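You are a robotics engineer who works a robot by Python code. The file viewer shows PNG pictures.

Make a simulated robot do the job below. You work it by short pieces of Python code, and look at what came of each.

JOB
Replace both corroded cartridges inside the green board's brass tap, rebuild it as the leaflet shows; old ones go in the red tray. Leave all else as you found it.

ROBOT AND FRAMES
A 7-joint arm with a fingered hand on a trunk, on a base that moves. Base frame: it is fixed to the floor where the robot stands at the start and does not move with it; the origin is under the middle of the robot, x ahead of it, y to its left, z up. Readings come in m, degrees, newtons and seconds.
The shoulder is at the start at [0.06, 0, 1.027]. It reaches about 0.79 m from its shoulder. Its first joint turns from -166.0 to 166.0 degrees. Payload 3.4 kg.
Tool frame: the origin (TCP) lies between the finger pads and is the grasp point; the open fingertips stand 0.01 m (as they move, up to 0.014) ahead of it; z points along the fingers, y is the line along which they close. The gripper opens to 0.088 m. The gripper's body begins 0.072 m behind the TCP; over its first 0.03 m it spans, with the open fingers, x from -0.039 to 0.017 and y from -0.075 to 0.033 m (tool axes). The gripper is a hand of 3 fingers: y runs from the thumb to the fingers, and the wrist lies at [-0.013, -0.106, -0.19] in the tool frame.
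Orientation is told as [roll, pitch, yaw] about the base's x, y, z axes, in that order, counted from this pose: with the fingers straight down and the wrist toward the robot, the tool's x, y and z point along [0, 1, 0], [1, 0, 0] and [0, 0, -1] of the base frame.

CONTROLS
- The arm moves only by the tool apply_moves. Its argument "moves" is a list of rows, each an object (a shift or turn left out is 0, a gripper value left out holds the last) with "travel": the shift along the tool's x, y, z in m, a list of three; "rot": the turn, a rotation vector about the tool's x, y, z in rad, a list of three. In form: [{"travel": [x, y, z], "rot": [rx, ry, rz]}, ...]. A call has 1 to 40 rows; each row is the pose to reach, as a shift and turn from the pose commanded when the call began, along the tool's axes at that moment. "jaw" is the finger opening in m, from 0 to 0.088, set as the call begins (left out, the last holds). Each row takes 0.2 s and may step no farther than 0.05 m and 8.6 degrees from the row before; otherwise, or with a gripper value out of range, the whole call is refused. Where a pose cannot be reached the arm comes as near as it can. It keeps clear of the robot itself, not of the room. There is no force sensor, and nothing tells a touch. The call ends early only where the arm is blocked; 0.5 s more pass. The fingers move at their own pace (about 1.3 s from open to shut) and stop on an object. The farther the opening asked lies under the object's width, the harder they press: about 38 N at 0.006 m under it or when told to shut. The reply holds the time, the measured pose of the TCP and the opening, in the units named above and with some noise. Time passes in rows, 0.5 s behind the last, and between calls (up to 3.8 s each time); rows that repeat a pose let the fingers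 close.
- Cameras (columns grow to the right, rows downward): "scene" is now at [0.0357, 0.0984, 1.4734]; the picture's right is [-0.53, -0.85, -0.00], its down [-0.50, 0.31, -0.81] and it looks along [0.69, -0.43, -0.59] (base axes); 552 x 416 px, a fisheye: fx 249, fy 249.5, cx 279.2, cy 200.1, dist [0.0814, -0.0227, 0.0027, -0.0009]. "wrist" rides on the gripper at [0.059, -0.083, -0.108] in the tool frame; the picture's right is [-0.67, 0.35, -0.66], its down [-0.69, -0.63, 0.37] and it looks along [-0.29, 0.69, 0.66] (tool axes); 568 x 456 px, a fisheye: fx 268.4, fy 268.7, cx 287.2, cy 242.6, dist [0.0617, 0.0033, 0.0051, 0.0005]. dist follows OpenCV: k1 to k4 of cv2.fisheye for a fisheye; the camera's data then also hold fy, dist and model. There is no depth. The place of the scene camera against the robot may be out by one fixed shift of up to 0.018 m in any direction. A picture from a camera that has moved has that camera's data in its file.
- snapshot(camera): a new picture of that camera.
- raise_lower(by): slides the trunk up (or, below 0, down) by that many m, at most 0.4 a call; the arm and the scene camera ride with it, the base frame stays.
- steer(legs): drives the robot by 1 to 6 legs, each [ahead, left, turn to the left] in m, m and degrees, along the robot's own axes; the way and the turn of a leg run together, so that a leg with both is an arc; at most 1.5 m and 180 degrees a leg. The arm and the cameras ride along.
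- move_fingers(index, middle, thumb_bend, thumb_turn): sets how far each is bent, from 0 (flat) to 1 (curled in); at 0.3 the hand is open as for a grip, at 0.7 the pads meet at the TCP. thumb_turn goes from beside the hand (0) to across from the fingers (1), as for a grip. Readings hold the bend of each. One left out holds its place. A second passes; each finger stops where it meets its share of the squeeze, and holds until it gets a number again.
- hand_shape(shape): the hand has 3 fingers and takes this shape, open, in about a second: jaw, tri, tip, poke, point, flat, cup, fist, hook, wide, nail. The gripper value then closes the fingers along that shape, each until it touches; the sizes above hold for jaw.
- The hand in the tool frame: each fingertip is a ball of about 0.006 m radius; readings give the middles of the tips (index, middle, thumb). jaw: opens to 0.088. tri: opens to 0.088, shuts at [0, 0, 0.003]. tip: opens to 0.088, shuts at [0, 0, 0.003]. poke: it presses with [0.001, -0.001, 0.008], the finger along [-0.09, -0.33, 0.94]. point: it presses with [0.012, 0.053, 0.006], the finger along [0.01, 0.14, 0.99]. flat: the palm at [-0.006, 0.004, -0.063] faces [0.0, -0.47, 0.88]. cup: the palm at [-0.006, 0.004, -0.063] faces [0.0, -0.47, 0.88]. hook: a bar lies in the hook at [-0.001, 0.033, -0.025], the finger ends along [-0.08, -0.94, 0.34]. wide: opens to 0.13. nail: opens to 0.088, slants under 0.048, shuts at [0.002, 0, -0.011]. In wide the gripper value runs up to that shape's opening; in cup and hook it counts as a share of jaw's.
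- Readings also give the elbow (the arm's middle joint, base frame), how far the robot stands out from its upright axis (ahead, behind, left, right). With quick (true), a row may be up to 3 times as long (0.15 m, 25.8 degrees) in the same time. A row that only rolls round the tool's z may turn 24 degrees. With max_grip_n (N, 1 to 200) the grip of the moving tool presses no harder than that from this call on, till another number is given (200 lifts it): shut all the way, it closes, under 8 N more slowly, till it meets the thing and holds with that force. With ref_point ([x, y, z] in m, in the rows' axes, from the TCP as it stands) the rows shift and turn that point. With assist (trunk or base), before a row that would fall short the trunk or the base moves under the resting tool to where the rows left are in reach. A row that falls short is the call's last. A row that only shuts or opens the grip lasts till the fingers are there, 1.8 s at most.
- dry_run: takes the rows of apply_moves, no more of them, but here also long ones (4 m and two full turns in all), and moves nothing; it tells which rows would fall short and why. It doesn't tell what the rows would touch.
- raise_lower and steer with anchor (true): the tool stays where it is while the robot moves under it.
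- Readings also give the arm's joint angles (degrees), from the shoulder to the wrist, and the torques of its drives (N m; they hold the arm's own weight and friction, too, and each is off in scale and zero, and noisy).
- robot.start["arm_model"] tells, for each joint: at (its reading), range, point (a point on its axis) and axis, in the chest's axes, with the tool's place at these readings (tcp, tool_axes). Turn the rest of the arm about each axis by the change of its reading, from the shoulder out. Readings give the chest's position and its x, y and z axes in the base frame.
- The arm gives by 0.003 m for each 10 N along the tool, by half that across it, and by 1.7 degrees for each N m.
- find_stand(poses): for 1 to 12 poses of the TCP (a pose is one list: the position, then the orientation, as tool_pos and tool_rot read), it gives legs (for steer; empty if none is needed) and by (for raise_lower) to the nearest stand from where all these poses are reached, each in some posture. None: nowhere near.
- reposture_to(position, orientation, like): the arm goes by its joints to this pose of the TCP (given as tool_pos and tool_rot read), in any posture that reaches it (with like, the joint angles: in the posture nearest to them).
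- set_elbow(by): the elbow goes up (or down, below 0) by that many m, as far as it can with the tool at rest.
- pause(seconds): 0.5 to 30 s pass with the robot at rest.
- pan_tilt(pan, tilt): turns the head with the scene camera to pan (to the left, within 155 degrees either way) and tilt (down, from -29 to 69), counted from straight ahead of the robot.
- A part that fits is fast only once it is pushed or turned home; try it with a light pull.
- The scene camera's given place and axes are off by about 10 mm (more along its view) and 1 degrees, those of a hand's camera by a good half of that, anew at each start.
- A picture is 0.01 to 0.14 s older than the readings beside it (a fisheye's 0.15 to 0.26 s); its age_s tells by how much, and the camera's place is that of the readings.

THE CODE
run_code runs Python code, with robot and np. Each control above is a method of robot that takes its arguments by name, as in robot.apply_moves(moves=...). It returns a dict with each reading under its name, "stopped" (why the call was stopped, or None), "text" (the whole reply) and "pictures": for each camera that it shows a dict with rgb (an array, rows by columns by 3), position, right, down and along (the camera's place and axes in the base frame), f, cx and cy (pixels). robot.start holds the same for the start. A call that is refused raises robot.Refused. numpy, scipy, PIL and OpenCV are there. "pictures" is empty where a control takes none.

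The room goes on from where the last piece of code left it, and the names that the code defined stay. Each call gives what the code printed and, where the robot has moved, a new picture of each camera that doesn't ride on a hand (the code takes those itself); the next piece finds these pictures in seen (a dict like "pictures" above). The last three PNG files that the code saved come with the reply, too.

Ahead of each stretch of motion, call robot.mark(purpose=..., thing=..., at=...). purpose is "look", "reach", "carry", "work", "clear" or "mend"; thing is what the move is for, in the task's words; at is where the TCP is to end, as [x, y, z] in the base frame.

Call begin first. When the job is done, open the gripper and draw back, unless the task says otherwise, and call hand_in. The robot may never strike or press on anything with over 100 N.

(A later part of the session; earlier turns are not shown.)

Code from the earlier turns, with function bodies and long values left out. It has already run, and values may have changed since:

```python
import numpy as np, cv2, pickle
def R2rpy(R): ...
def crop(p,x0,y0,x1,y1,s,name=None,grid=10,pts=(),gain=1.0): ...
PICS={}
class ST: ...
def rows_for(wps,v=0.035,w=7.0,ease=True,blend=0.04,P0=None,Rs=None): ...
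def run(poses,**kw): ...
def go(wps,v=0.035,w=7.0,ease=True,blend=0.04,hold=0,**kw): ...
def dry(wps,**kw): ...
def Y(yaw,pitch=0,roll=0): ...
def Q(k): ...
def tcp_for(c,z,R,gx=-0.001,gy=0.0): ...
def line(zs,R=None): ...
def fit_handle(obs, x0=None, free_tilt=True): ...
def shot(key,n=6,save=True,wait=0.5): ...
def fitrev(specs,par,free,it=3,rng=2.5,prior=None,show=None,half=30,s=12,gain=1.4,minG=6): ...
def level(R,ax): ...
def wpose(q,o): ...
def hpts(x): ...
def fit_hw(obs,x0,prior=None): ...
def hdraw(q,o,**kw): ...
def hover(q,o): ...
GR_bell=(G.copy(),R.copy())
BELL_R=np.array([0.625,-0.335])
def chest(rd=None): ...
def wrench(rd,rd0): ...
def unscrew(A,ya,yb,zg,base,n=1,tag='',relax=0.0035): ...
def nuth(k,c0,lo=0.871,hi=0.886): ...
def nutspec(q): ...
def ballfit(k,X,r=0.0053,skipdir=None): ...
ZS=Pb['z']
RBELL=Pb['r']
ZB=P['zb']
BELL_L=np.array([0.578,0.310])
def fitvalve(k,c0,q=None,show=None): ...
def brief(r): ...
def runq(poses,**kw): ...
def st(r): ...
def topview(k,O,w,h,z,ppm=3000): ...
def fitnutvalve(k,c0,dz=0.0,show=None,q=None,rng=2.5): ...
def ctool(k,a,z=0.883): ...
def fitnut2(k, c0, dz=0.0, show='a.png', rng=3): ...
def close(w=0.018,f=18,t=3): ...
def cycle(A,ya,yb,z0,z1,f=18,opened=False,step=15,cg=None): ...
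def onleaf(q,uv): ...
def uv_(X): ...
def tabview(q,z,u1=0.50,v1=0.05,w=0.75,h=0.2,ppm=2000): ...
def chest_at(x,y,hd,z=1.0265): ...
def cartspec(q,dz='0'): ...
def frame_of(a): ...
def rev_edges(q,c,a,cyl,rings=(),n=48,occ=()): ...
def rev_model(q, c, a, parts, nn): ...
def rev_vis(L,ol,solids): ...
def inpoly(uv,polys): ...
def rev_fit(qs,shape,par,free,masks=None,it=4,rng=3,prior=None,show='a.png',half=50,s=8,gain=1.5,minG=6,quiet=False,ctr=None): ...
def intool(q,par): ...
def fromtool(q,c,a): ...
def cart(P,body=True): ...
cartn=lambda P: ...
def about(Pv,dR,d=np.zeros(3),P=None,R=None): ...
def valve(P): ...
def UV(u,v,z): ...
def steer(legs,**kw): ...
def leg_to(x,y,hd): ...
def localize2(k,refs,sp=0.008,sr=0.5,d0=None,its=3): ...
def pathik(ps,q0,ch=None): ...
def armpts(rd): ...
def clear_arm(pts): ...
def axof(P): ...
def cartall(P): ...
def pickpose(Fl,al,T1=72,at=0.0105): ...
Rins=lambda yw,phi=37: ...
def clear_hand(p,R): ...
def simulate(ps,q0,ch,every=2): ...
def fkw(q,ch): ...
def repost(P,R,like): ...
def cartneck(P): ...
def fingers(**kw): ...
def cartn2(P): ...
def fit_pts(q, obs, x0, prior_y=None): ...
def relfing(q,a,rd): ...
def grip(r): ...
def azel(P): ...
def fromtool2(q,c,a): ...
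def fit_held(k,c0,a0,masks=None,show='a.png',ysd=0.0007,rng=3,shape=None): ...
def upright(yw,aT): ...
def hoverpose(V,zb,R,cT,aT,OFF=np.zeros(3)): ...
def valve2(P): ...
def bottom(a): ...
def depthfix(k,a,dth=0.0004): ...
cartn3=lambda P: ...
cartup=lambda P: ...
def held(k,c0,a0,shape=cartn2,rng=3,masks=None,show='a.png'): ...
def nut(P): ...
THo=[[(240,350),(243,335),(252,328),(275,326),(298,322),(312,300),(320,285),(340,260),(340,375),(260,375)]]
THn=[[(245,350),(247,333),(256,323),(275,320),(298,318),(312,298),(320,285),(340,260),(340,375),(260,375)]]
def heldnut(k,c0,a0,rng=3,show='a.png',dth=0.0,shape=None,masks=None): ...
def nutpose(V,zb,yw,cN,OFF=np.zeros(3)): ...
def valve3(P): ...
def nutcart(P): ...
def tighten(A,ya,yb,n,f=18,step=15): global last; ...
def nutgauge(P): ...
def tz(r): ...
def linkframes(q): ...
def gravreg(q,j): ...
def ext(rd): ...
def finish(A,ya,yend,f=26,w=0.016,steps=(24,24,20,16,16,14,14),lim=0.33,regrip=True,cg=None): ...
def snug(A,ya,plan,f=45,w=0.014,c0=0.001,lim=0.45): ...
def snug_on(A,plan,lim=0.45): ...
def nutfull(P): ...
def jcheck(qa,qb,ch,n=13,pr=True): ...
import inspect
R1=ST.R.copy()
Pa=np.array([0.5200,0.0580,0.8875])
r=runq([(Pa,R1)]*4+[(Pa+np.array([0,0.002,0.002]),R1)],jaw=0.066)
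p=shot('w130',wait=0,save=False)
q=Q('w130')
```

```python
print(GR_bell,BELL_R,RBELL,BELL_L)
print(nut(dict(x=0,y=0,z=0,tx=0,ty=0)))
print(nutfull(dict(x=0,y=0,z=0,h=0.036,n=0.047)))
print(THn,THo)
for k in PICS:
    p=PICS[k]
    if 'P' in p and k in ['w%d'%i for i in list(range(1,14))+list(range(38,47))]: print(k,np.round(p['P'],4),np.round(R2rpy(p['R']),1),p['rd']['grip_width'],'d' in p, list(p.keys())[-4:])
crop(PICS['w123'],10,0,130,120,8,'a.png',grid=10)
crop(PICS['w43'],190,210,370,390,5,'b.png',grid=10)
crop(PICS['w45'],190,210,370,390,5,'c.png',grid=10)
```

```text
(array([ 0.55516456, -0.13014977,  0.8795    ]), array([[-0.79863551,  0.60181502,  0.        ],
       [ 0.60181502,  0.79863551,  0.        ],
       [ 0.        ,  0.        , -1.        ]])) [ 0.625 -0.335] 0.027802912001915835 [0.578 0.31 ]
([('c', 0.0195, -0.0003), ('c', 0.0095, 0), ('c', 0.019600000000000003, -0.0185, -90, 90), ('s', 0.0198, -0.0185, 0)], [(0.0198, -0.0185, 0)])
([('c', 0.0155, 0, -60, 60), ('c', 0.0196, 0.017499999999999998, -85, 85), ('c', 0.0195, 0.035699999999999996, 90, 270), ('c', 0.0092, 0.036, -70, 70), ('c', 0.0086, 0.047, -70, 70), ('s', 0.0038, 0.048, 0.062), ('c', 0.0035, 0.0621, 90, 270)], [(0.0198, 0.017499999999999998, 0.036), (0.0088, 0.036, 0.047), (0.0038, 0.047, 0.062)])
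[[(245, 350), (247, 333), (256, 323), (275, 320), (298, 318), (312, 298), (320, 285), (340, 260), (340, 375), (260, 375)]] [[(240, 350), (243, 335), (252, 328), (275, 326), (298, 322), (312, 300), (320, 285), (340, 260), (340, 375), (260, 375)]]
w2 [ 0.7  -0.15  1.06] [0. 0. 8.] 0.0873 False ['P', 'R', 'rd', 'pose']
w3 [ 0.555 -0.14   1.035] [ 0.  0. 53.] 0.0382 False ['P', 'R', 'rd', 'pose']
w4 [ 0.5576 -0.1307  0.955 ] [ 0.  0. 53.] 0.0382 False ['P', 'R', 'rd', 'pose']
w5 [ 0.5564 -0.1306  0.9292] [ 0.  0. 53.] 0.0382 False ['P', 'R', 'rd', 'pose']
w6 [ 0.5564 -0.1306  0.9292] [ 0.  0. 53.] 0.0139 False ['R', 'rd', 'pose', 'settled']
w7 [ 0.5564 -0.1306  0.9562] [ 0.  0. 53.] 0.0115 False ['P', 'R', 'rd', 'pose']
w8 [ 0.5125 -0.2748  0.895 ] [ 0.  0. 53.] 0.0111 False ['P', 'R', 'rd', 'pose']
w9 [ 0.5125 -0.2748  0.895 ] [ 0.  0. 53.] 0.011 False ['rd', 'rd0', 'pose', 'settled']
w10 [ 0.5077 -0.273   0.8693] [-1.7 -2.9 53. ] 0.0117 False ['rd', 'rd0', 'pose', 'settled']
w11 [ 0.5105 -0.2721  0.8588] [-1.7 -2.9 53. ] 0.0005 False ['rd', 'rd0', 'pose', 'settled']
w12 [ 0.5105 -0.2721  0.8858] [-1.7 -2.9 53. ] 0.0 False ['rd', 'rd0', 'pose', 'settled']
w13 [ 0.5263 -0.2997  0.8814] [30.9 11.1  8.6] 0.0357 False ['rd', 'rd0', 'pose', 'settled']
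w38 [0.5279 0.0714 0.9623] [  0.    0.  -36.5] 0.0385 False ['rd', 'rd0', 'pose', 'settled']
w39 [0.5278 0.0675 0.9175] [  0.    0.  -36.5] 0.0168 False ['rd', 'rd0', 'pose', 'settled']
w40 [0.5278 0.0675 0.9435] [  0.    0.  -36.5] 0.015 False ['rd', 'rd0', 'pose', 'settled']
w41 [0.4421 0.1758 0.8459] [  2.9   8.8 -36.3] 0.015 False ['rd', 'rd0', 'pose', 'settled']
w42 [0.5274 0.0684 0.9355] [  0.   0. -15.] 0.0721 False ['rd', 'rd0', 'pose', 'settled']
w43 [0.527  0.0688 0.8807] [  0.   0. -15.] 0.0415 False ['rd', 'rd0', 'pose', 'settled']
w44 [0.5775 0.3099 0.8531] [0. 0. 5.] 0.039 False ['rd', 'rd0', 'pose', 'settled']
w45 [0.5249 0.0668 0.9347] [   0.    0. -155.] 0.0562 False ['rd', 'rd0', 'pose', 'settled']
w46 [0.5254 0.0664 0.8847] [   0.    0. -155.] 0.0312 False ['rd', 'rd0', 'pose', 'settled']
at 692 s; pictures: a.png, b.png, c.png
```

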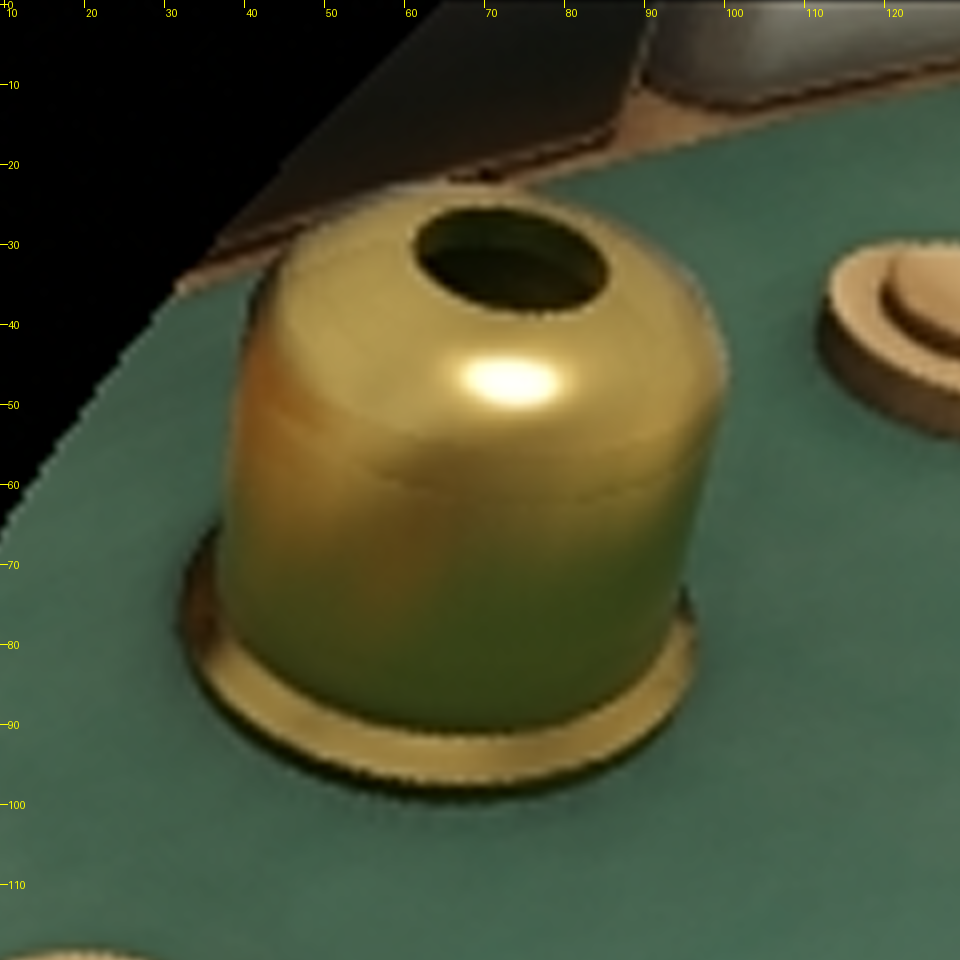

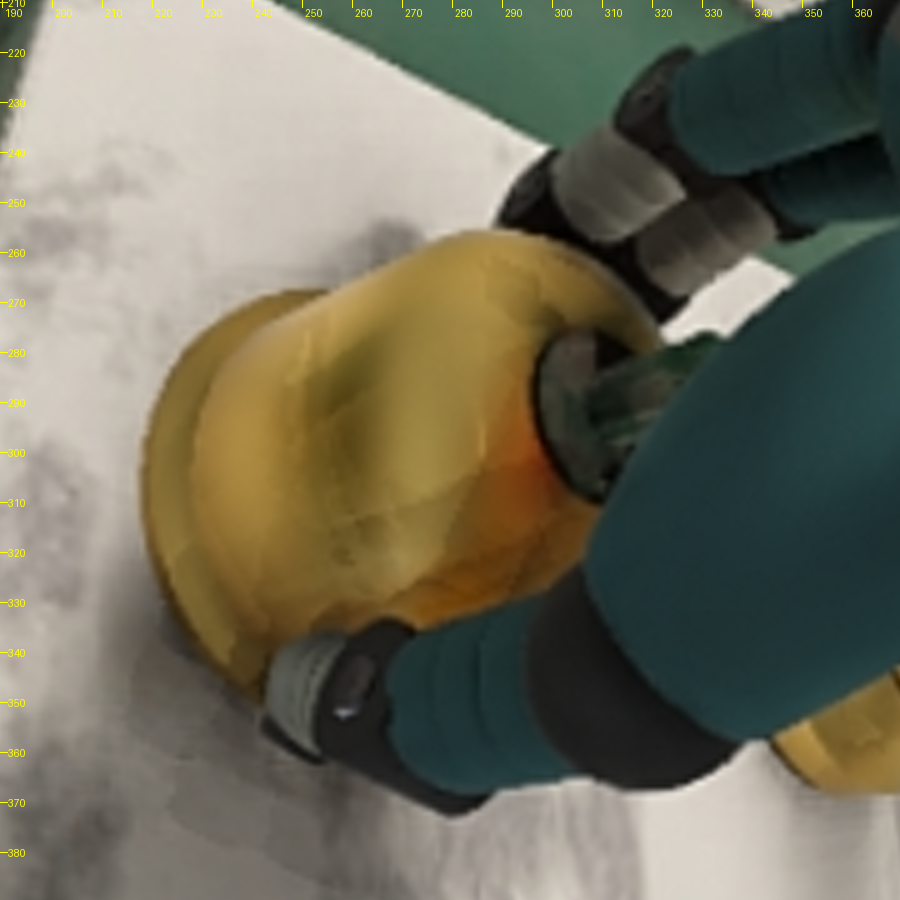

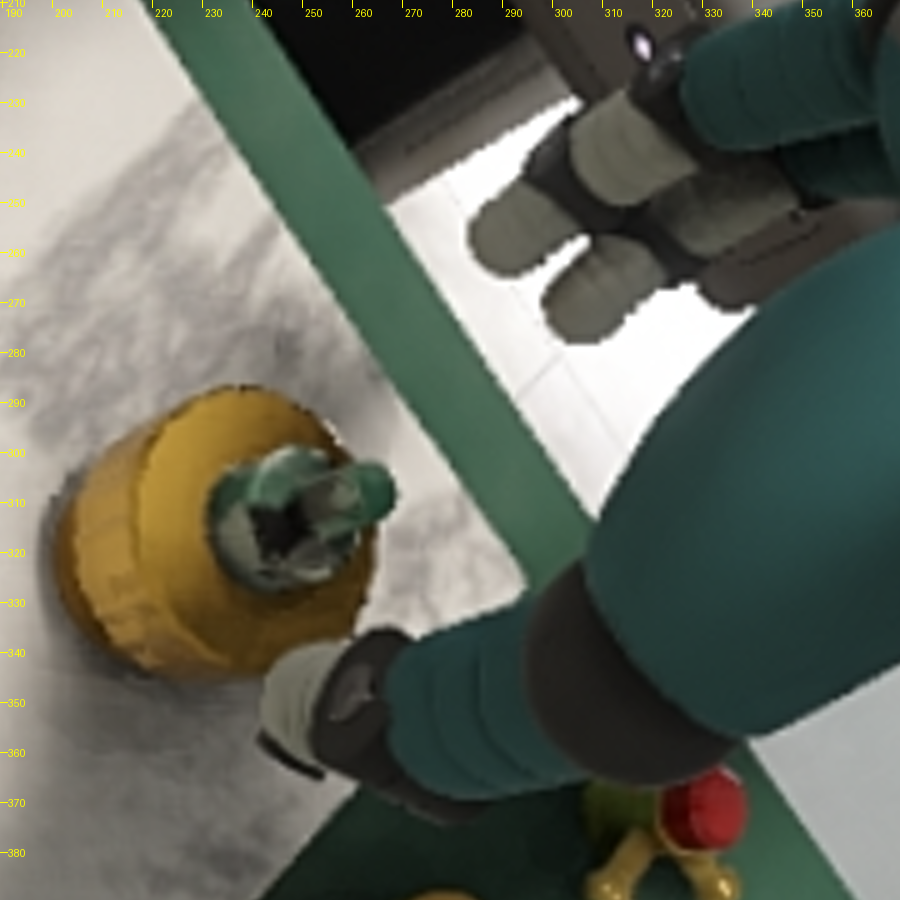

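```python
def bell(p):
    rh=p.get('rh',0.0098); H=p.get('H',0.046); rr=p.get('rr',0.0278); rw=p.get('rw',0.0239)
    return ([('c',rr,0.0012,-125,125),('c',rh,H),('s',rw,0.010,0.031)],[(rw-0.0003,0.004,0.033)])
b=rev_fit([Q('w42')],bell,dict(x=0.5268,y=0.0695,z=ZS,rh=0.0098,H=0.046,rr=0.0278,rw=0.0239),['x','y','rh','H','rr','rw'],masks=[[[(238,350),(243,335),(275,326),(298,322),(312,300),(340,260),(340,385),(260,385)]]],show='a.png',half=65,s=7,prior={'rr':(0.0278,0.0002)})
b2=rev_fit([Q('w123'),Q('w120')],bell,dict(x=0.577,y=0.310,z=ZB,rh=b['rh'],H=b['H'],rr=0.0278,rw=b['rw']),['x','y'],show='b.png',half=60,s=4,rng=4,it=8)
```

```text
{'x': '0.5263+-0.07', 'y': '0.0697+-0.09', 'rh': '0.0091+-0.07', 'H': '0.0476+-0.20', 'rr': '0.0279+-0.06', 'rw': '0.0242+-0.07'} n 127 cost 1.07
{'x': '0.5755+-0.06', 'y': '0.3094+-0.06'} n 253 cost 1.97
at 692 s; pictures: a.png, b.png
```

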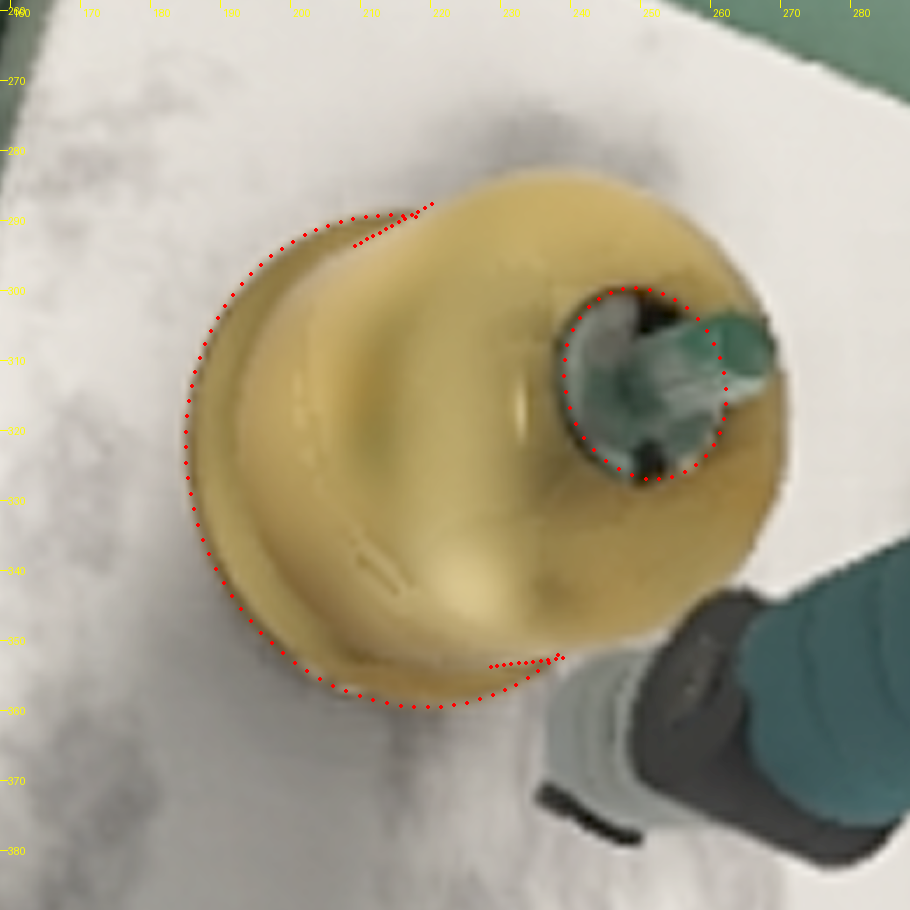

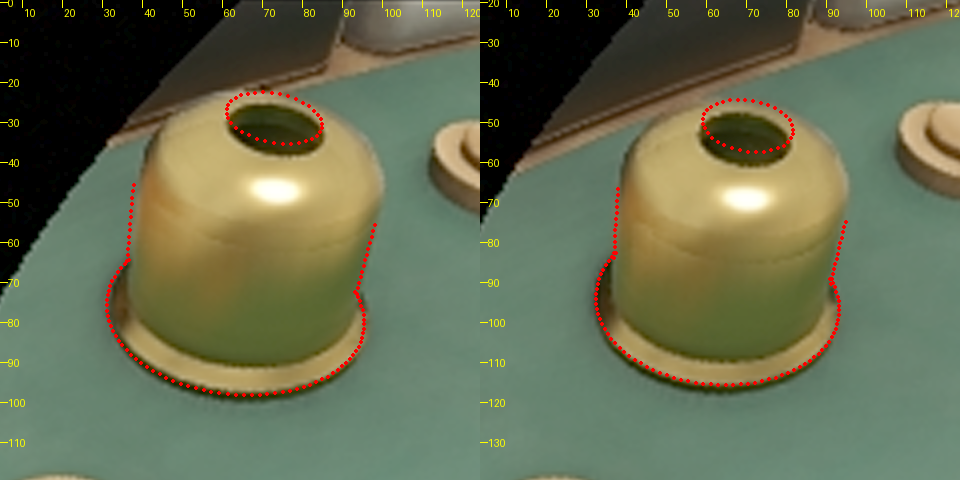

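```python
robot.mark(purpose='reach',thing='left bell cover',at=[0.577,0.3097,0.852])
wps=[(np.array([0.519,0.064,0.945]),Y(-133)),(np.array([0.548,0.19,0.950]),Y(-62)),(np.array([0.5765,0.3097,0.905]),Y(3))]
print(dry(wps))
ps=rows_for(wps,v=0.03,w=8.0); print(len(ps))
print(simulate(ps,ST.r['joint angles'],chest(ST.r)))
```

```text
np.float64(0.0001888069073674953), [array([ 0.19143676, -0.08827582,  0.87191249]), array([ 0.19146725, -0.08815554,  1.02541259]), array([ 0.20057845, -0.02258267,  1.06682196]), array([0.25523487, 0.13035814, 1.15645354]), array([0.35203696, 0.17096987, 1.16286029]), array([0.55990126, 0.19681547, 1.13600201]), array([0.5419539 , 0.15871217, 1.08012033])]), (array([104.54552096, -57.68759497, 104.96646835,  80.47141461,
        22.61802071, 100.02526561, 116.71281513]), np.float64(0.00020391212897225757), [array([ 0.19143676, -0.08827582,  0.87191249]), array([ 0.19146706, -0.08815722,  1.02541259]), array([ 0.19851728, -0.02247476,  1.06704991]), array([0.24826637, 0.13202426, 1.15686715]), array([0.34286064, 0.17751413, 1.16346972]), array([0.5490739 , 0.21423439, 1.13655   ]), array([0.53644649, 0.17405492, 1.08066709])]), (array([102.79237221, -57.40701254, 105.66978204,  79.76438832,
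        20.83695826,  97.21730159, 112.5738007 ]), np.float64(0.00022228460078213677), [array([ 0.19143676, -0.08827582,  0.87191249]), array([ 0.19146692, -0.08815887,  1.0254126 ]), array([ 0.19649016, -0.0224963 ,  1.06737398]), array([0.2413641 , 0.13323644, 1.1576276 ]), array([0.33372867, 0.18308463, 1.16433128]), array([0.5378854 , 0.22972559, 1.13709809]), array([0.5308098 , 0.18820875, 1.08121388])]), (array([101.08290177, -57.02892739, 106.35232448,  79.29778209,
        19.14810582,  94.12695896, 108.36980434]), np.float64(0.00024321178811416493), [array([ 0.19143676, -0.08827582,  0.87191249]), array([ 0.19146683, -0.08816049,  1.0254126 ]), array([ 0.19451761, -0.02265604,  1.06780872]), array([0.23459841, 0.13396435, 1.1587795 ]), array([0.32477909, 0.18766314, 1.16547857]), array([0.52659984, 0.24325793, 1.13764629]), array([0.52520586, 0.20116712, 1.0817607 ])]), (array([ 99.43567546, -56.54123969, 107.03035375,  79.06534437,
        17.55808342,  90.75774747, 104.09789473]), np.float64(0.00026555131581931833), [array([ 0.19143676, -0.08827582,  0.87191249]), array([ 0.19146679, -0.08816205,  1.0254126 ]), array([ 0.19262859, -0.02296085,  1.06836644]), array([0.22806751, 0.13418136, 1.16035846]), array([0.31616722, 0.19124388, 1.16693905]), array([0.51548315, 0.25483631, 1.13819459]), array([0.51979612, 0.21294544, 1.08230756])]), (array([ 97.87666647, -55.93369227, 107.72408262,  79.0505609 ,
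        16.07237701,  87.12052365,  99.75033853]), np.float64(0.0002878989735028019), [array([ 0.19143676, -0.08827582,  0.87191249]), array([ 0.19146679, -0.08816352,  1.0254126 ]), array([ 0.19086048, -0.02341461,  1.06905659]), array([0.221898  , 0.13386814, 1.16238911]), array([0.30806465, 0.19383534, 1.1687326 ]), array([0.50479809, 0.26450151, 1.13874296]), array([0.51473843, 0.22358083, 1.08285445])]), (array([ 96.43968919, -55.19820249, 108.458236  ,  79.22639185,
        14.69599655,  83.23399306,  95.31360337]), np.float64(0.00030878538796343797), [array([ 0.19143676, -0.08827582,  0.87191249]), array([ 0.19146683, -0.08816488,  1.0254126 ]), array([ 0.18925855, -0.02401734,  1.06988522]), array([0.21624349, 0.13301564, 1.1648833 ]), array([0.30065701, 0.19546173, 1.17087014]), array([0.49479955, 0.27232951, 1.13929141]), array([0.51018417, 0.23313144, 1.08340135])]), (array([ 95.19432612, -54.48128533, 109.38184072,  79.65107525,
        13.53361872,  78.93330784,  90.85227825]), np.float64(0.0003335368297655875), [array([ 0.19143676, -0.08827582,  0.87191249]), array([ 0.19146689, -0.08816606,  1.0254126 ]), array([ 0.18789847, -0.02464274,  1.07068577]), array([0.21133946, 0.13203212, 1.16720372]), array([0.29424723, 0.19654045, 1.17230142]), array([0.4858002 , 0.27858709, 1.13805087]), array([0.50634594, 0.24183233, 1.08215926])]), (array([ 94.22947202, -53.91955512, 110.62854864,  80.3457223 ,
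        12.65931119,  74.09027212,  86.40907063]), np.float64(0.00036076017354775956), [array([ 0.19143676, -0.08827582,  0.87191249]), array([ 0.19146696, -0.08816697,  1.0254126 ]), array([ 0.18686354, -0.02515883,  1.07130809]), array([0.20745071, 0.13132888, 1.16877601]), array([0.28913588, 0.19749119, 1.17210977]), array([0.47808473, 0.28354841, 1.13351015]), array([0.5034135 , 0.24991269, 1.07761698])]), (array([ 93.57893359, -53.31572095, 112.07666435,  81.11061354,
        11.93599848,  69.00898899,  81.82692454]), np.float64(0.00037455964818102134), [array([ 0.19143676, -0.08827582,  0.87191249]), array([ 0.19146701, -0.08816759,  1.0254126 ]), array([ 0.18619104, -0.02570143,  1.07197185]), array([0.20473496, 0.13043025, 1.1704161 ]), array([0.2853953 , 0.19790858, 1.17169913]), array([0.47176023, 0.28716829, 1.12812816]), array([0.501406  , 0.25727008, 1.07223342])]), (array([ 93.29702176, -52.60257372, 113.72523334,  81.83879384,
        11.32888372,  63.82736979,  77.01799484]), np.float64(0.0003828136795329139), [array([ 0.19143676, -0.08827582,  0.87191249]), array([ 0.19146703, -0.08816785,  1.0254126 ]), array([ 0.18593736, -0.02631046,  1.07274876]), array([0.20339404, 0.12919255, 1.17237978]), array([0.28318559, 0.19770309, 1.17153838]), array([0.46697258, 0.28956961, 1.12274621]), array([0.50038992, 0.26395865, 1.06684986])]), (array([ 93.45944183, -51.78773309, 115.64246325,  82.46109936,
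        10.85258728,  58.6042936 ,  71.92473455]), np.float64(0.0003917045888654265), [array([ 0.19143676, -0.08827582,  0.87191249]), array([ 0.19146702, -0.0881677 ,  1.0254126 ]), array([ 0.18617278, -0.02697161,  1.07362713]), array([0.20366306, 0.12765435, 1.1746082 ]), array([0.28271213, 0.19696003, 1.17159284]), array([0.46387255, 0.29097147, 1.11736428]), array([0.50044661, 0.27011869, 1.06146628])]), (array([ 94.15013631, -50.88452745, 117.91157529,  82.90225434,
        10.52612306,  53.4118711 ,  66.4783385 ]), np.float64(0.0004066087126118662), [array([ 0.19143676, -0.08827582,  0.87191249]), array([ 0.19146696, -0.08816705,  1.0254126 ]), array([ 0.1869691 , -0.02767668,  1.074589  ]), array([0.20577658, 0.1258374 , 1.17701937]), array([0.28417022, 0.19575519, 1.17181373]), array([0.46257985, 0.29161134, 1.11198237]), array([0.50163771, 0.2759002 , 1.05608269])]), (array([ 95.46090398, -49.91576076, 120.63268103,  83.08144165,
        10.37383253,  48.33799041,  60.59798342]), np.float64(0.0004360429891128421), [array([ 0.19143676, -0.08827582,  0.87191249]), array([ 0.19146688, -0.08816581,  1.0254126 ]), array([ 0.18839815, -0.02842666,  1.07560675]), array([0.20996133, 0.12373779, 1.17949745]), array([0.28773961, 0.19414702, 1.17213059]), array([0.46318097, 0.29174071, 1.10660044]), array([0.50400402, 0.28146012, 1.05069907])]), (array([ 97.48911546, -48.92008416, 123.92237234,  82.91264295,
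        10.42597202,  43.48917159,  54.19154886]), np.float64(0.000490956398523358), [array([ 0.19143676, -0.08827582,  0.87191249]), array([ 0.1914668 , -0.08816389,  1.0254126 ]), array([ 0.19052899, -0.02923367,  1.07663743]), array([0.21642443, 0.12132084, 1.18187534]), array([0.29357594, 0.19217153, 1.17243878]), array([0.4657276 , 0.29162045, 1.10121847]), array([0.50756468, 0.28695949, 1.04531543])]), (array([ 99.691082  , -48.14812576, 127.0450687 ,  82.46591147,
        10.64389043,  39.85774464,  48.61770875]), np.float64(0.00045258718696652506), [array([ 0.19143676, -0.08827582,  0.87191249]), array([ 0.19146679, -0.0881618 ,  1.0254126 ]), array([ 0.19277836, -0.0299333 ,  1.0774256 ]), array([0.22334412, 0.1191232 , 1.18353933]), array([0.29995318, 0.19034114, 1.17257089]), array([0.46917767, 0.29152276, 1.09691286]), array([0.51127208, 0.29142432, 1.0410085 ])]), (array([100.99920416, -47.7871586 , 128.79026702,  82.12181548,
        10.82102713,  38.15036002,  45.66204175]), np.float64(0.000250019701845008), [array([ 0.19143676, -0.08827582,  0.87191249]), array([ 0.19146682, -0.08816057,  1.0254126 ]), array([ 0.19409229, -0.03030506,  1.0777908 ]), array([0.22740516, 0.1179261 , 1.18423323]), array([0.30372218, 0.18934531, 1.1725597 ]), array([0.47137182, 0.29152008, 1.09476006]), array([0.5134088 , 0.29370679, 1.03885504])])]
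at 692 s; pictures: scene
```

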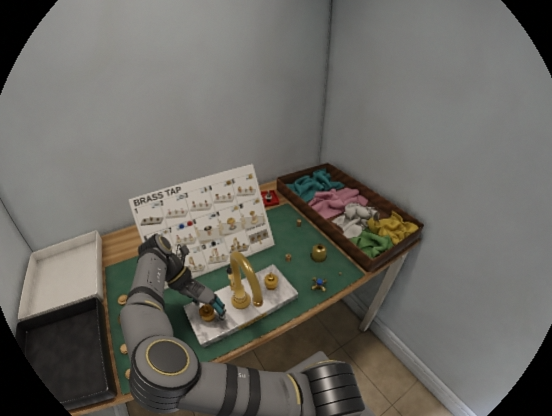

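```python
print(len(ps),[np.round(clear_hand(p_,R_),3) if not isinstance(clear_hand(p_,R_),(tuple,dict)) else clear_hand(p_,R_) for p_,R_ in ps[::4]])
```

```text
21 [(np.float64(0.05774407698101654), np.float64(0.10163089578265472)), (np.float64(0.07816197703341757), np.float64(0.14675461040144855)), (np.float64(0.1356264135136892), np.float64(0.1489448352402074)), (np.float64(0.1882034061152098), np.float64(0.14425687091600714)), (np.float64(0.25065688388177726), np.float64(0.12272527596266991)), (np.float64(0.2995823515897638), np.float64(0.10550000000000004))]
at 692 s; pictures: none, as the robot has not moved
```

```python
robot.mark(purpose='reach',thing='left bell cover',at=[0.577,0.3097,0.852])
r=run(ps,jaw=0.072,max_grip_n=15); print(st(r))
p=shot('w131')
try: localize2('w131',['w44','w42'])
except Exception as e: print('loc',e)
q=Q('w131')
MKB=[[(215,345),(222,335),(245,338),(262,345),(298,322),(312,300),(340,260),(400,260),(400,400),(230,400)]]
b=rev_fit([q],bell,dict(x=0.5765,y=0.3097,z=ZB,rh=0.0095,H=0.046,rr=0.0278,rw=0.0239),['x','y','rh','H','rw'],masks=[MKB],show='a.png',half=65,s=7,it=6)
```

```text
t 697.0 stop None pos [0.5774, 0.3105, 0.9053] rot [-0.1, 0.0, 3.0] err mm [0.9 0.8 0.3] deg [-0.1 -0.  -0. ] grip 0.0705
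   q [101.4, -48.2, 128.8, 81.6, 11.4, 38.2, 45.3] tq [0.04, 10.07, -3.61, -4.21, -0.11, -0.3, 0.01] trunk 1.0269
t 697.0 err [0.9 0.8 0.3] yaw 3.0 grip 0.0705 q [101, -48, 129, 82, 11, 38, 45]
w131 read-cmd [1.2 0.3 0.8] [-0.03  0.09 -0.01] tips [[0.0056, 0.0419, 0.0028], [-0.009, 0.0426, 0.0043], [0.0001, -0.0436, 0.002]] grip 0.0705
w131 n [] d [0. 0. 0.] [0. 0. 0.] off [1.2 0.3 0.8] rms 0.0
{'x': '0.5750+-0.05', 'y': '0.3094+-0.05', 'rh': '0.0095+-0.04', 'H': '0.0445+-0.12', 'rw': '0.0240+-0.10'} n 98 cost 0.35
at 698 s; pictures: scene, w.png, a.png
```

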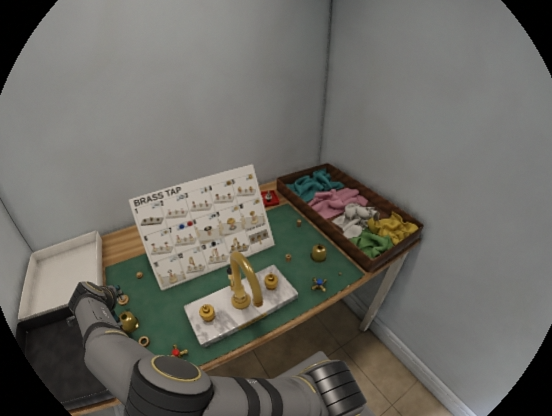

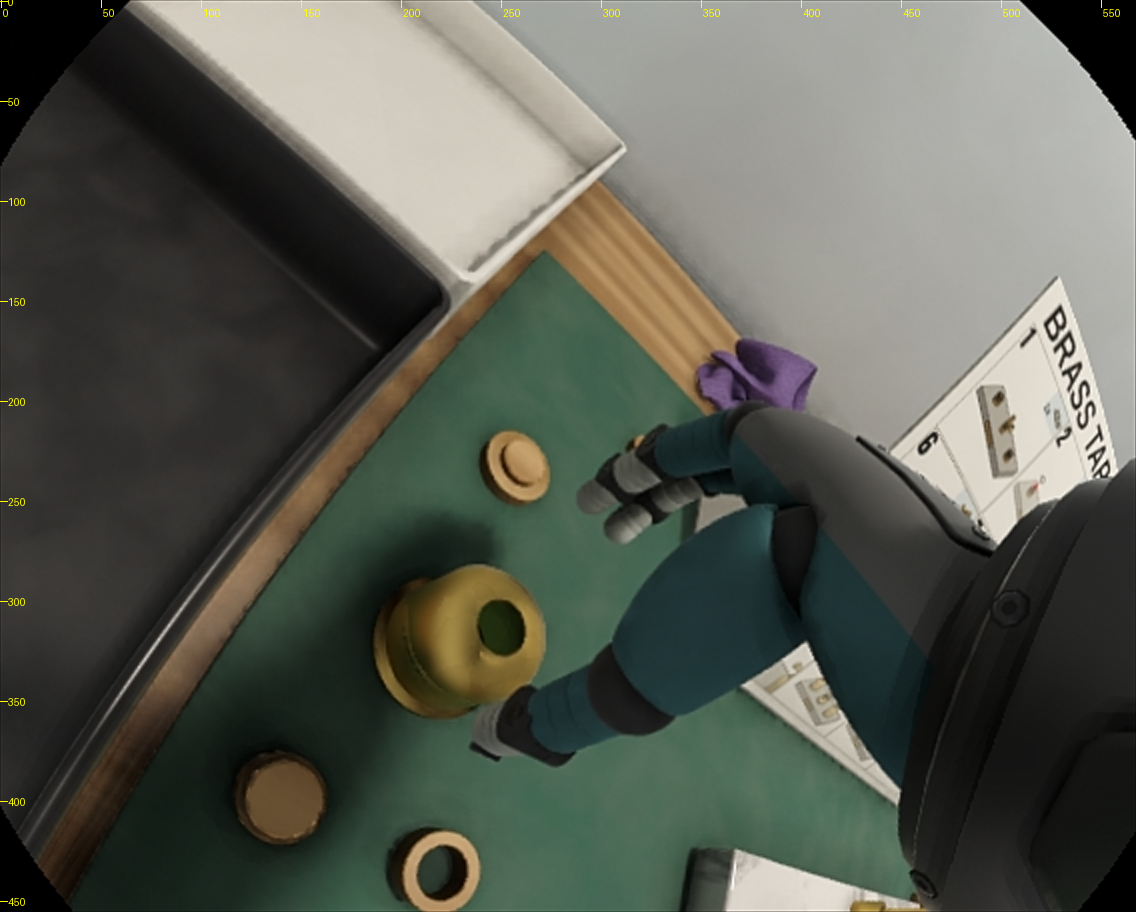

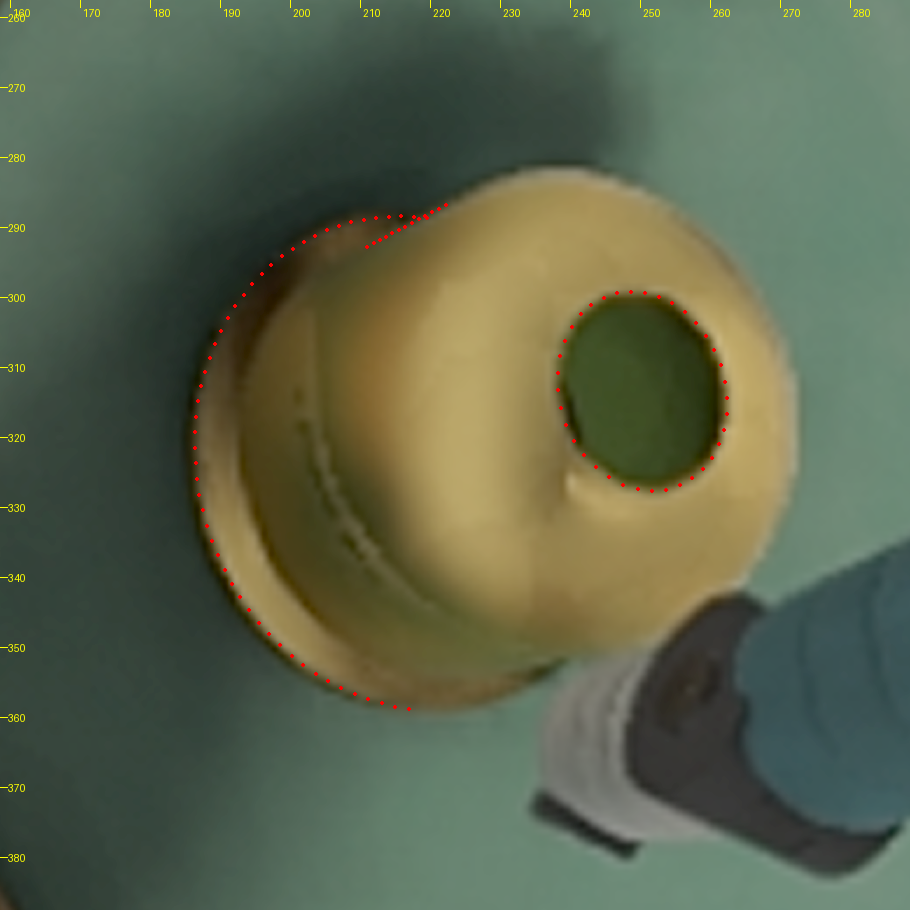

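```python
R=Y(3); C=np.array([0.5753,0.3094,0.8528])
G=C-R@np.array([-0.0015,-0.0008,0])-np.array([0.0012,0.0003,0.0008]); print(G)
r=go([(G+np.array([0,0,0.03]),R),(G,R)],v=0.014); print(st(r),ext(r))
r=close(w=0.028,f=15); print(grip(r),ext(r))
robot.mark(purpose='carry',thing='left bell cover',at=[0.518,0.070,0.880])
r=runq(line([0.002,0.006,0.012])); print(grip(r),ext(r))
p=shot('w132')
q=Q('w132')
MKB2=[[(240,350),(243,336),(252,331),(275,331),(298,322),(312,300),(320,285),(340,260),(400,260),(400,400),(250,400)]]
b=rev_fit([q],bell,dict(x=0.5753,y=0.3094,z=ZB+0.011,rh=0.0095,H=0.0452,rr=0.0278,rw=0.024,tx=0,ty=0),['x','y','z','tx','ty'],masks=[MKB2],show='a.png',half=70,s=6,it=6)
print(intool(q,b))
```

```text
[0.5748204  0.31063981 0.852     ]
t 699.2 stop None pos [0.575, 0.3111, 0.8522] rot [-0.1, 0.1, 3.0] err mm [0.2 0.5 0.2] deg [-0.1  0.1  0. ] grip 0.0705
   q [101.8, -53.7, 130.8, 83.7, 14.1, 32.1, 46.6] tq [0.43, 10.44, -3.71, -4.14, -0.08, -0.34, -0.03] trunk 1.0269
t 699.2 err [0.2 0.5 0.2] yaw 3.0 grip 0.0705 q [102, -54, 131, 84, 14, 32, 47] [-0.68 -0.5   1.95  0.   -0.02 -0.04]
t 700.5 grip 0.0413 [0.52, 0.52, 0.52, 1.0] [[5.2, 26.1, 2.5], [-10.0, 26.4, 3.3], [-0.1, -28.1, 1.9]] [0.22 0.5  0.95 0.01 0.02 0.01]
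t 701.7 grip 0.0407 [0.52, 0.52, 0.52, 1.0] [[5.3, 24.7, 3.6], [-9.6, 25.7, 3.6], [0.2, -28.6, 2.3]] [ 0.28  0.45 -1.88 -0.   -0.01 -0.02]
w132 read-cmd [-0.3  0.9  0.5] [-0.03  0.09  0.  ] tips [[0.0053, 0.0247, 0.0036], [-0.0096, 0.0257, 0.0036], [0.0002, -0.0286, 0.0023]] grip 0.0407
{'x': '0.5745+-0.16', 'y': '0.3105+-0.06', 'z': '0.8407+-0.32', 'tx': '-0.0104+-3.82', 'ty': '0.0103+-3.20'} n 79 cost 0.46
(array([-1.06920477e-03, -5.49862459e-05,  2.38460979e-02]), array([ 0.01032367, -0.01135231, -0.99988227]))
at 702 s; pictures: scene, w.png, a.png
```

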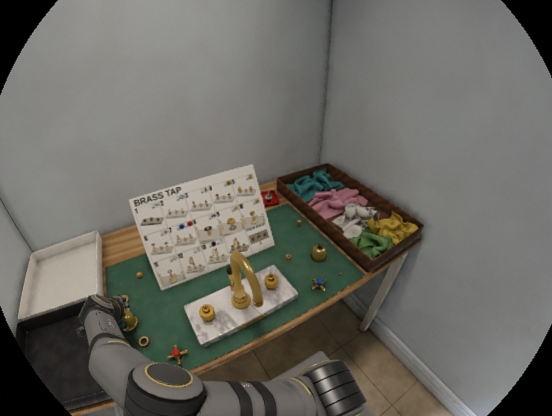

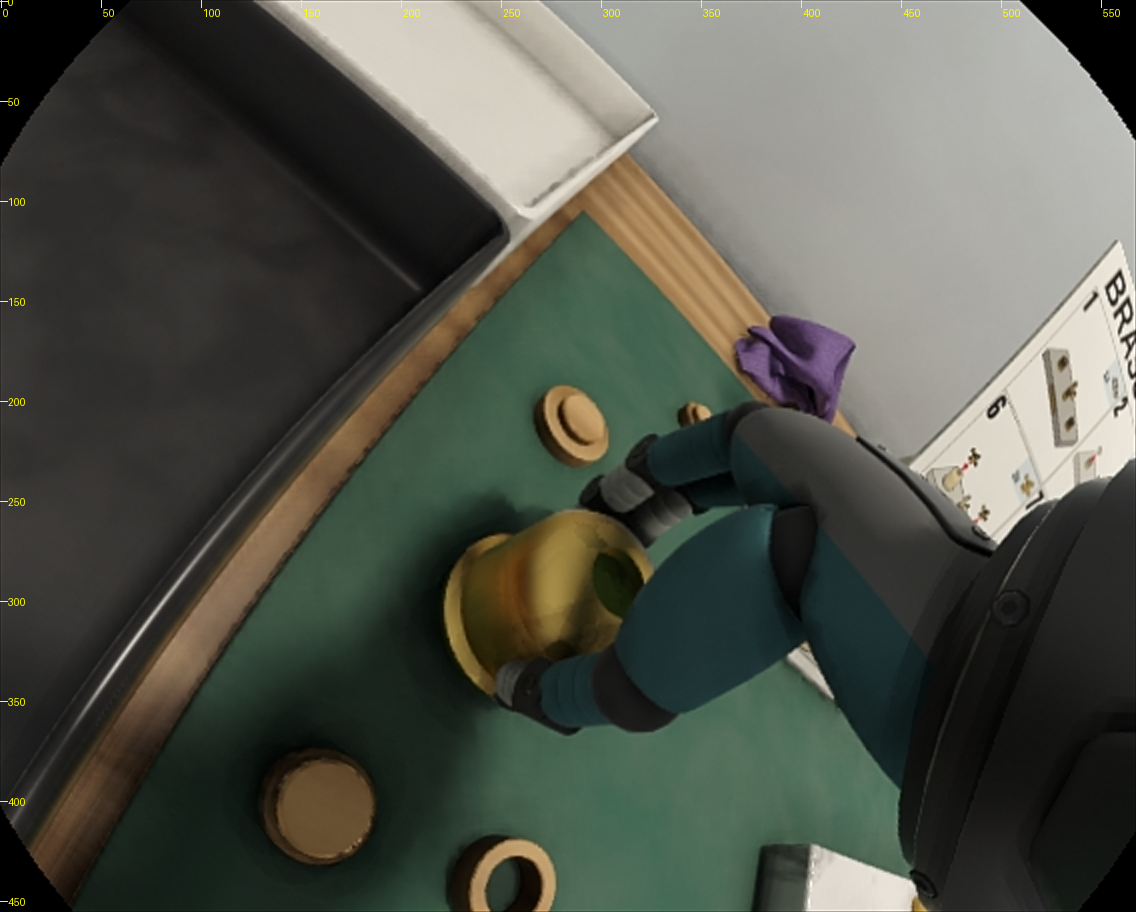

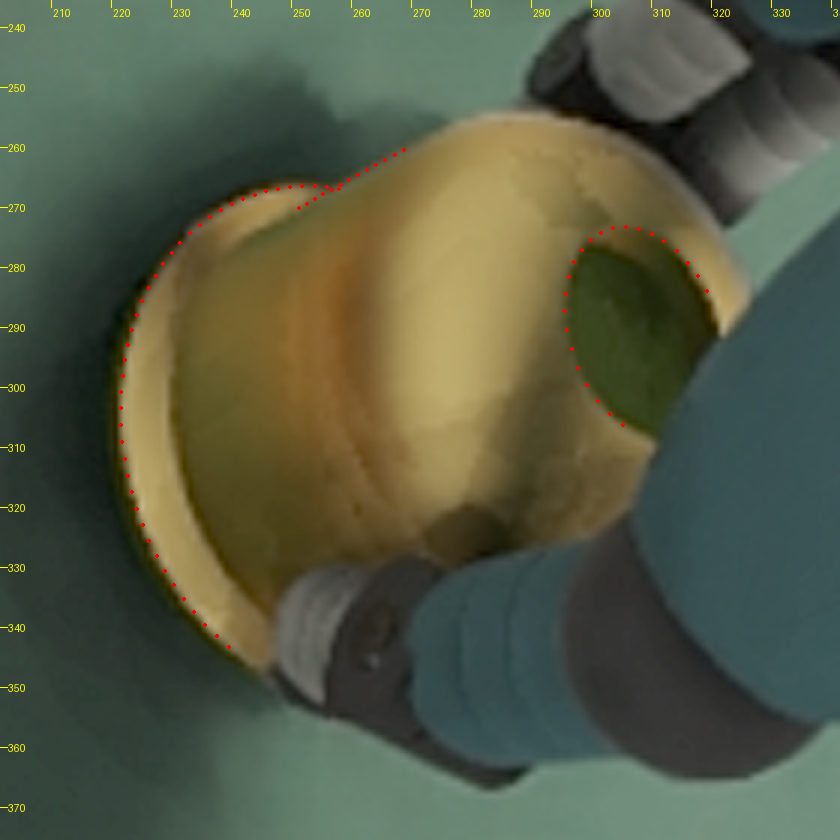

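```python
cB=np.array([-0.0011,-0.0001,0.0238])
def bellpose(V,zb,yw,cB,OFF=np.zeros(3)):
    R=Y(yw); return np.array([V[0],V[1],zb])-R@cB-OFF,R
VL=np.array([0.5179,0.0692])
Pt,Rt=bellpose(VL,0.926,-15,cB,np.array([0.0008,0.0003,0.0]))
wps=[(np.array([0.572,0.295,0.925]),Y(1)),(np.array([0.530,0.115,0.960]),Y(-12)),(Pt,Rt)]
r=go(wps,v=0.03); print(st(r),grip(r))
p=shot('w133'); localize2('w133',['w42','w38']); q=Q('w133')
b=rev_fit([q],bell,dict(**fromtool(q,cB,np.array([0.01,-0.011,-1])),rh=0.0095,H=0.0452,rr=0.0278,rw=0.024),['x','y','z','tx','ty'],masks=[MKB2],show='a.png',half=70,s=6,it=6)
print(intool(q,b))
```

```text
t 705.1 stop None pos [0.5172, 0.0699, 0.9497] rot [0.1, -0.1, -14.9] err mm [-0.3 -0.  -0.1] deg [ 0.1 -0.1  0.1] grip 0.0406
   q [50.5, -25.2, 71.6, 131.1, -5.5, 30.9, 52.4] tq [0.53, 0.79, -2.21, -5.54, -0.28, -0.34, -0.01] trunk 1.0264
t 705.1 err [-0.3 -0.  -0.1] yaw -14.9 grip 0.0406 q [50, -25, 72, 131, -6, 31, 52] t 705.1 grip 0.0406 [0.53, 0.52, 0.52, 1.0] [[5.3, 24.7, 3.6], [-9.6, 25.7, 3.6], [1.0, -29.5, 2.6]]
w133 read-cmd [-0.   0.7  0.4] [ 0.08 -0.17  0.16] tips [[0.0053, 0.0247, 0.0036], [-0.0096, 0.0257, 0.0036], [-0.0005, -0.0285, 0.0031]] grip 0.0403
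w133 n [60, 60] d [ 0.8 -0.6  0. ] [-0.01  0.02 -0.05] off [0.8 0.  0.4] rms 0.06
{'x': '0.5179+-0.15', 'y': '0.0687+-0.10', 'z': '0.9263+-0.33', 'tx': '-0.0052+-3.83', 'ty': '0.0127+-4.13'} n 78 cost 0.6
(array([-1.37679460e-03, -3.38783429e-05,  2.39370568e-02]), array([ 0.01262549, -0.00607437, -0.99990184]))
at 706 s; pictures: scene, w.png, a.png
```

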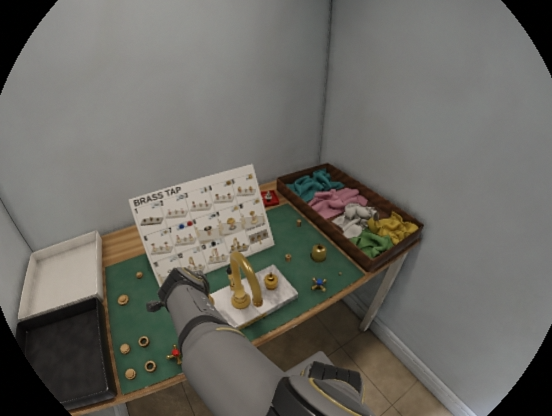

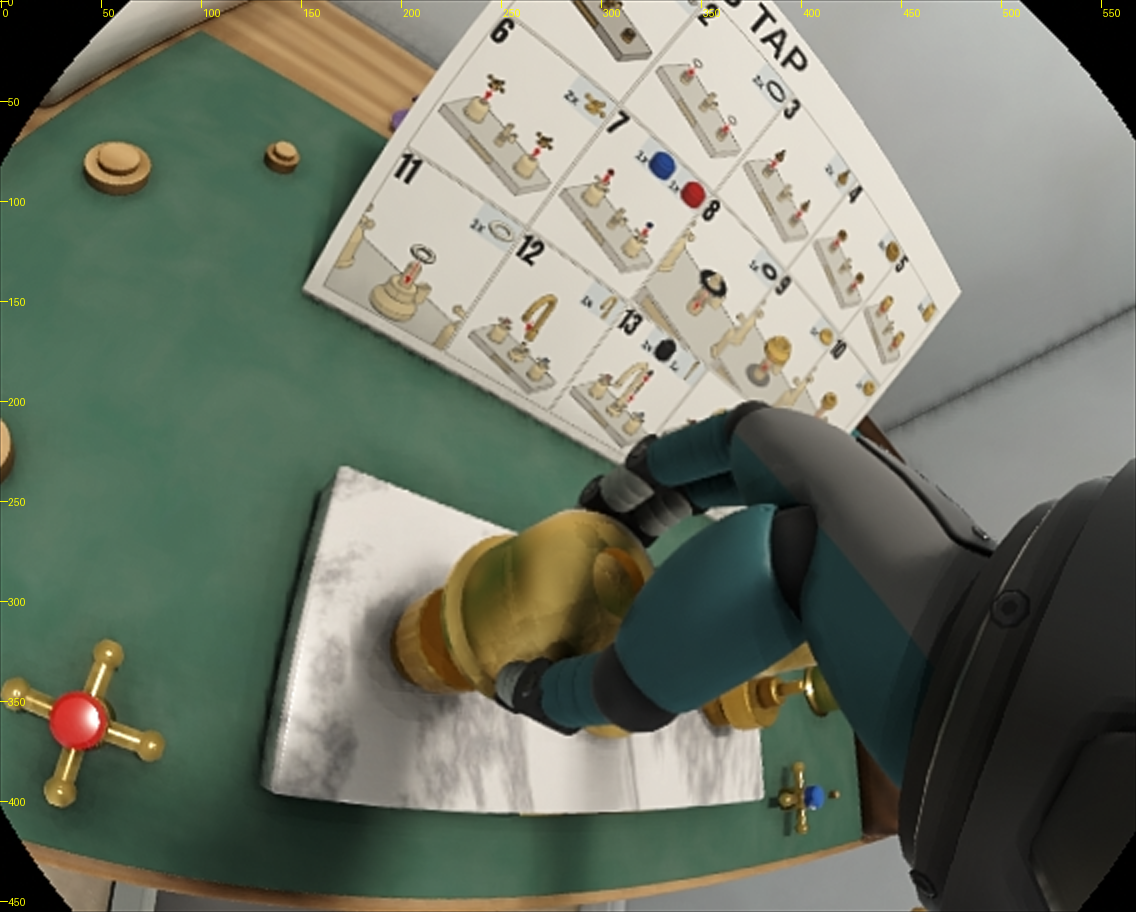

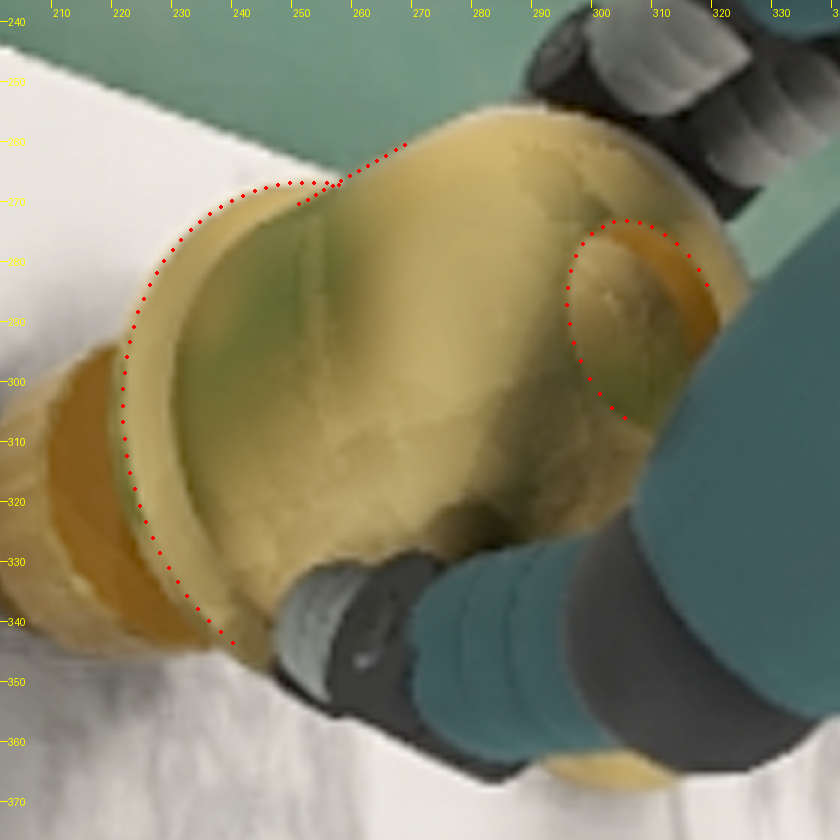

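```python
rd0=ST.r
P0=ST.P.copy(); d=np.array([-0.0004,0.0008,0])
ps=[(P0+d*min(1,(i+1)/3)+np.array([0,0,-dz]),ST.R) for i,dz in enumerate([0.004,0.012,0.021,0.028,0.033,0.038,0.044,0.051,0.057,0.060])]
r=runq(ps); print(st(r),grip(r),ext(r))
p=shot('w134'); localize2('w134',['w42','w38']); q=Q('w134')
b=rev_fit([q],bell,dict(**fromtool(q,cB,np.array([0.01,-0.011,-1])),rh=0.0095,H=0.0452,rr=0.0278,rw=0.024),['x','y','z','tx','ty'],masks=[MKB2],show='a.png',half=70,s=6,it=6)
print(intool(q,b))
```

```text
t 708.0 err [ 1.4  0.1 -0.2] yaw -14.9 grip 0.0404 q [68, -27, 92, 135, -5, 20, 58] t 708.0 grip 0.0404 [0.53, 0.52, 0.52, 1.0] [[5.3, 24.7, 3.6], [-9.6, 25.7, 3.6], [0.9, -29.4, 2.7]] [-2.31 -1.26  2.38  0.   -0.01  0.03]
w134 read-cmd [ 1.1 -0.   0.7] [ 0.11 -0.21  0.16] tips [[0.0053, 0.0247, 0.0036], [-0.0096, 0.0257, 0.0036], [0.0009, -0.0294, 0.0027]] grip 0.0404
w134 n [60, 60] d [ 0.5 -0.2  0.3] [-0.04  0.03 -0.06] off [ 1.6 -0.2  1.1] rms 0.05
{'x': '0.5161+-0.16', 'y': '0.0714+-0.11', 'z': '0.8690+-0.38', 'tx': '0.0067+-3.98', 'ty': '0.0086+-4.41'} n 79 cost 0.96
(array([ 0.00012569, -0.00275705,  0.02184042]), array([ 0.01204365,  0.00706031, -0.99990255]))
at 709 s; pictures: scene, w.png, a.png
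```

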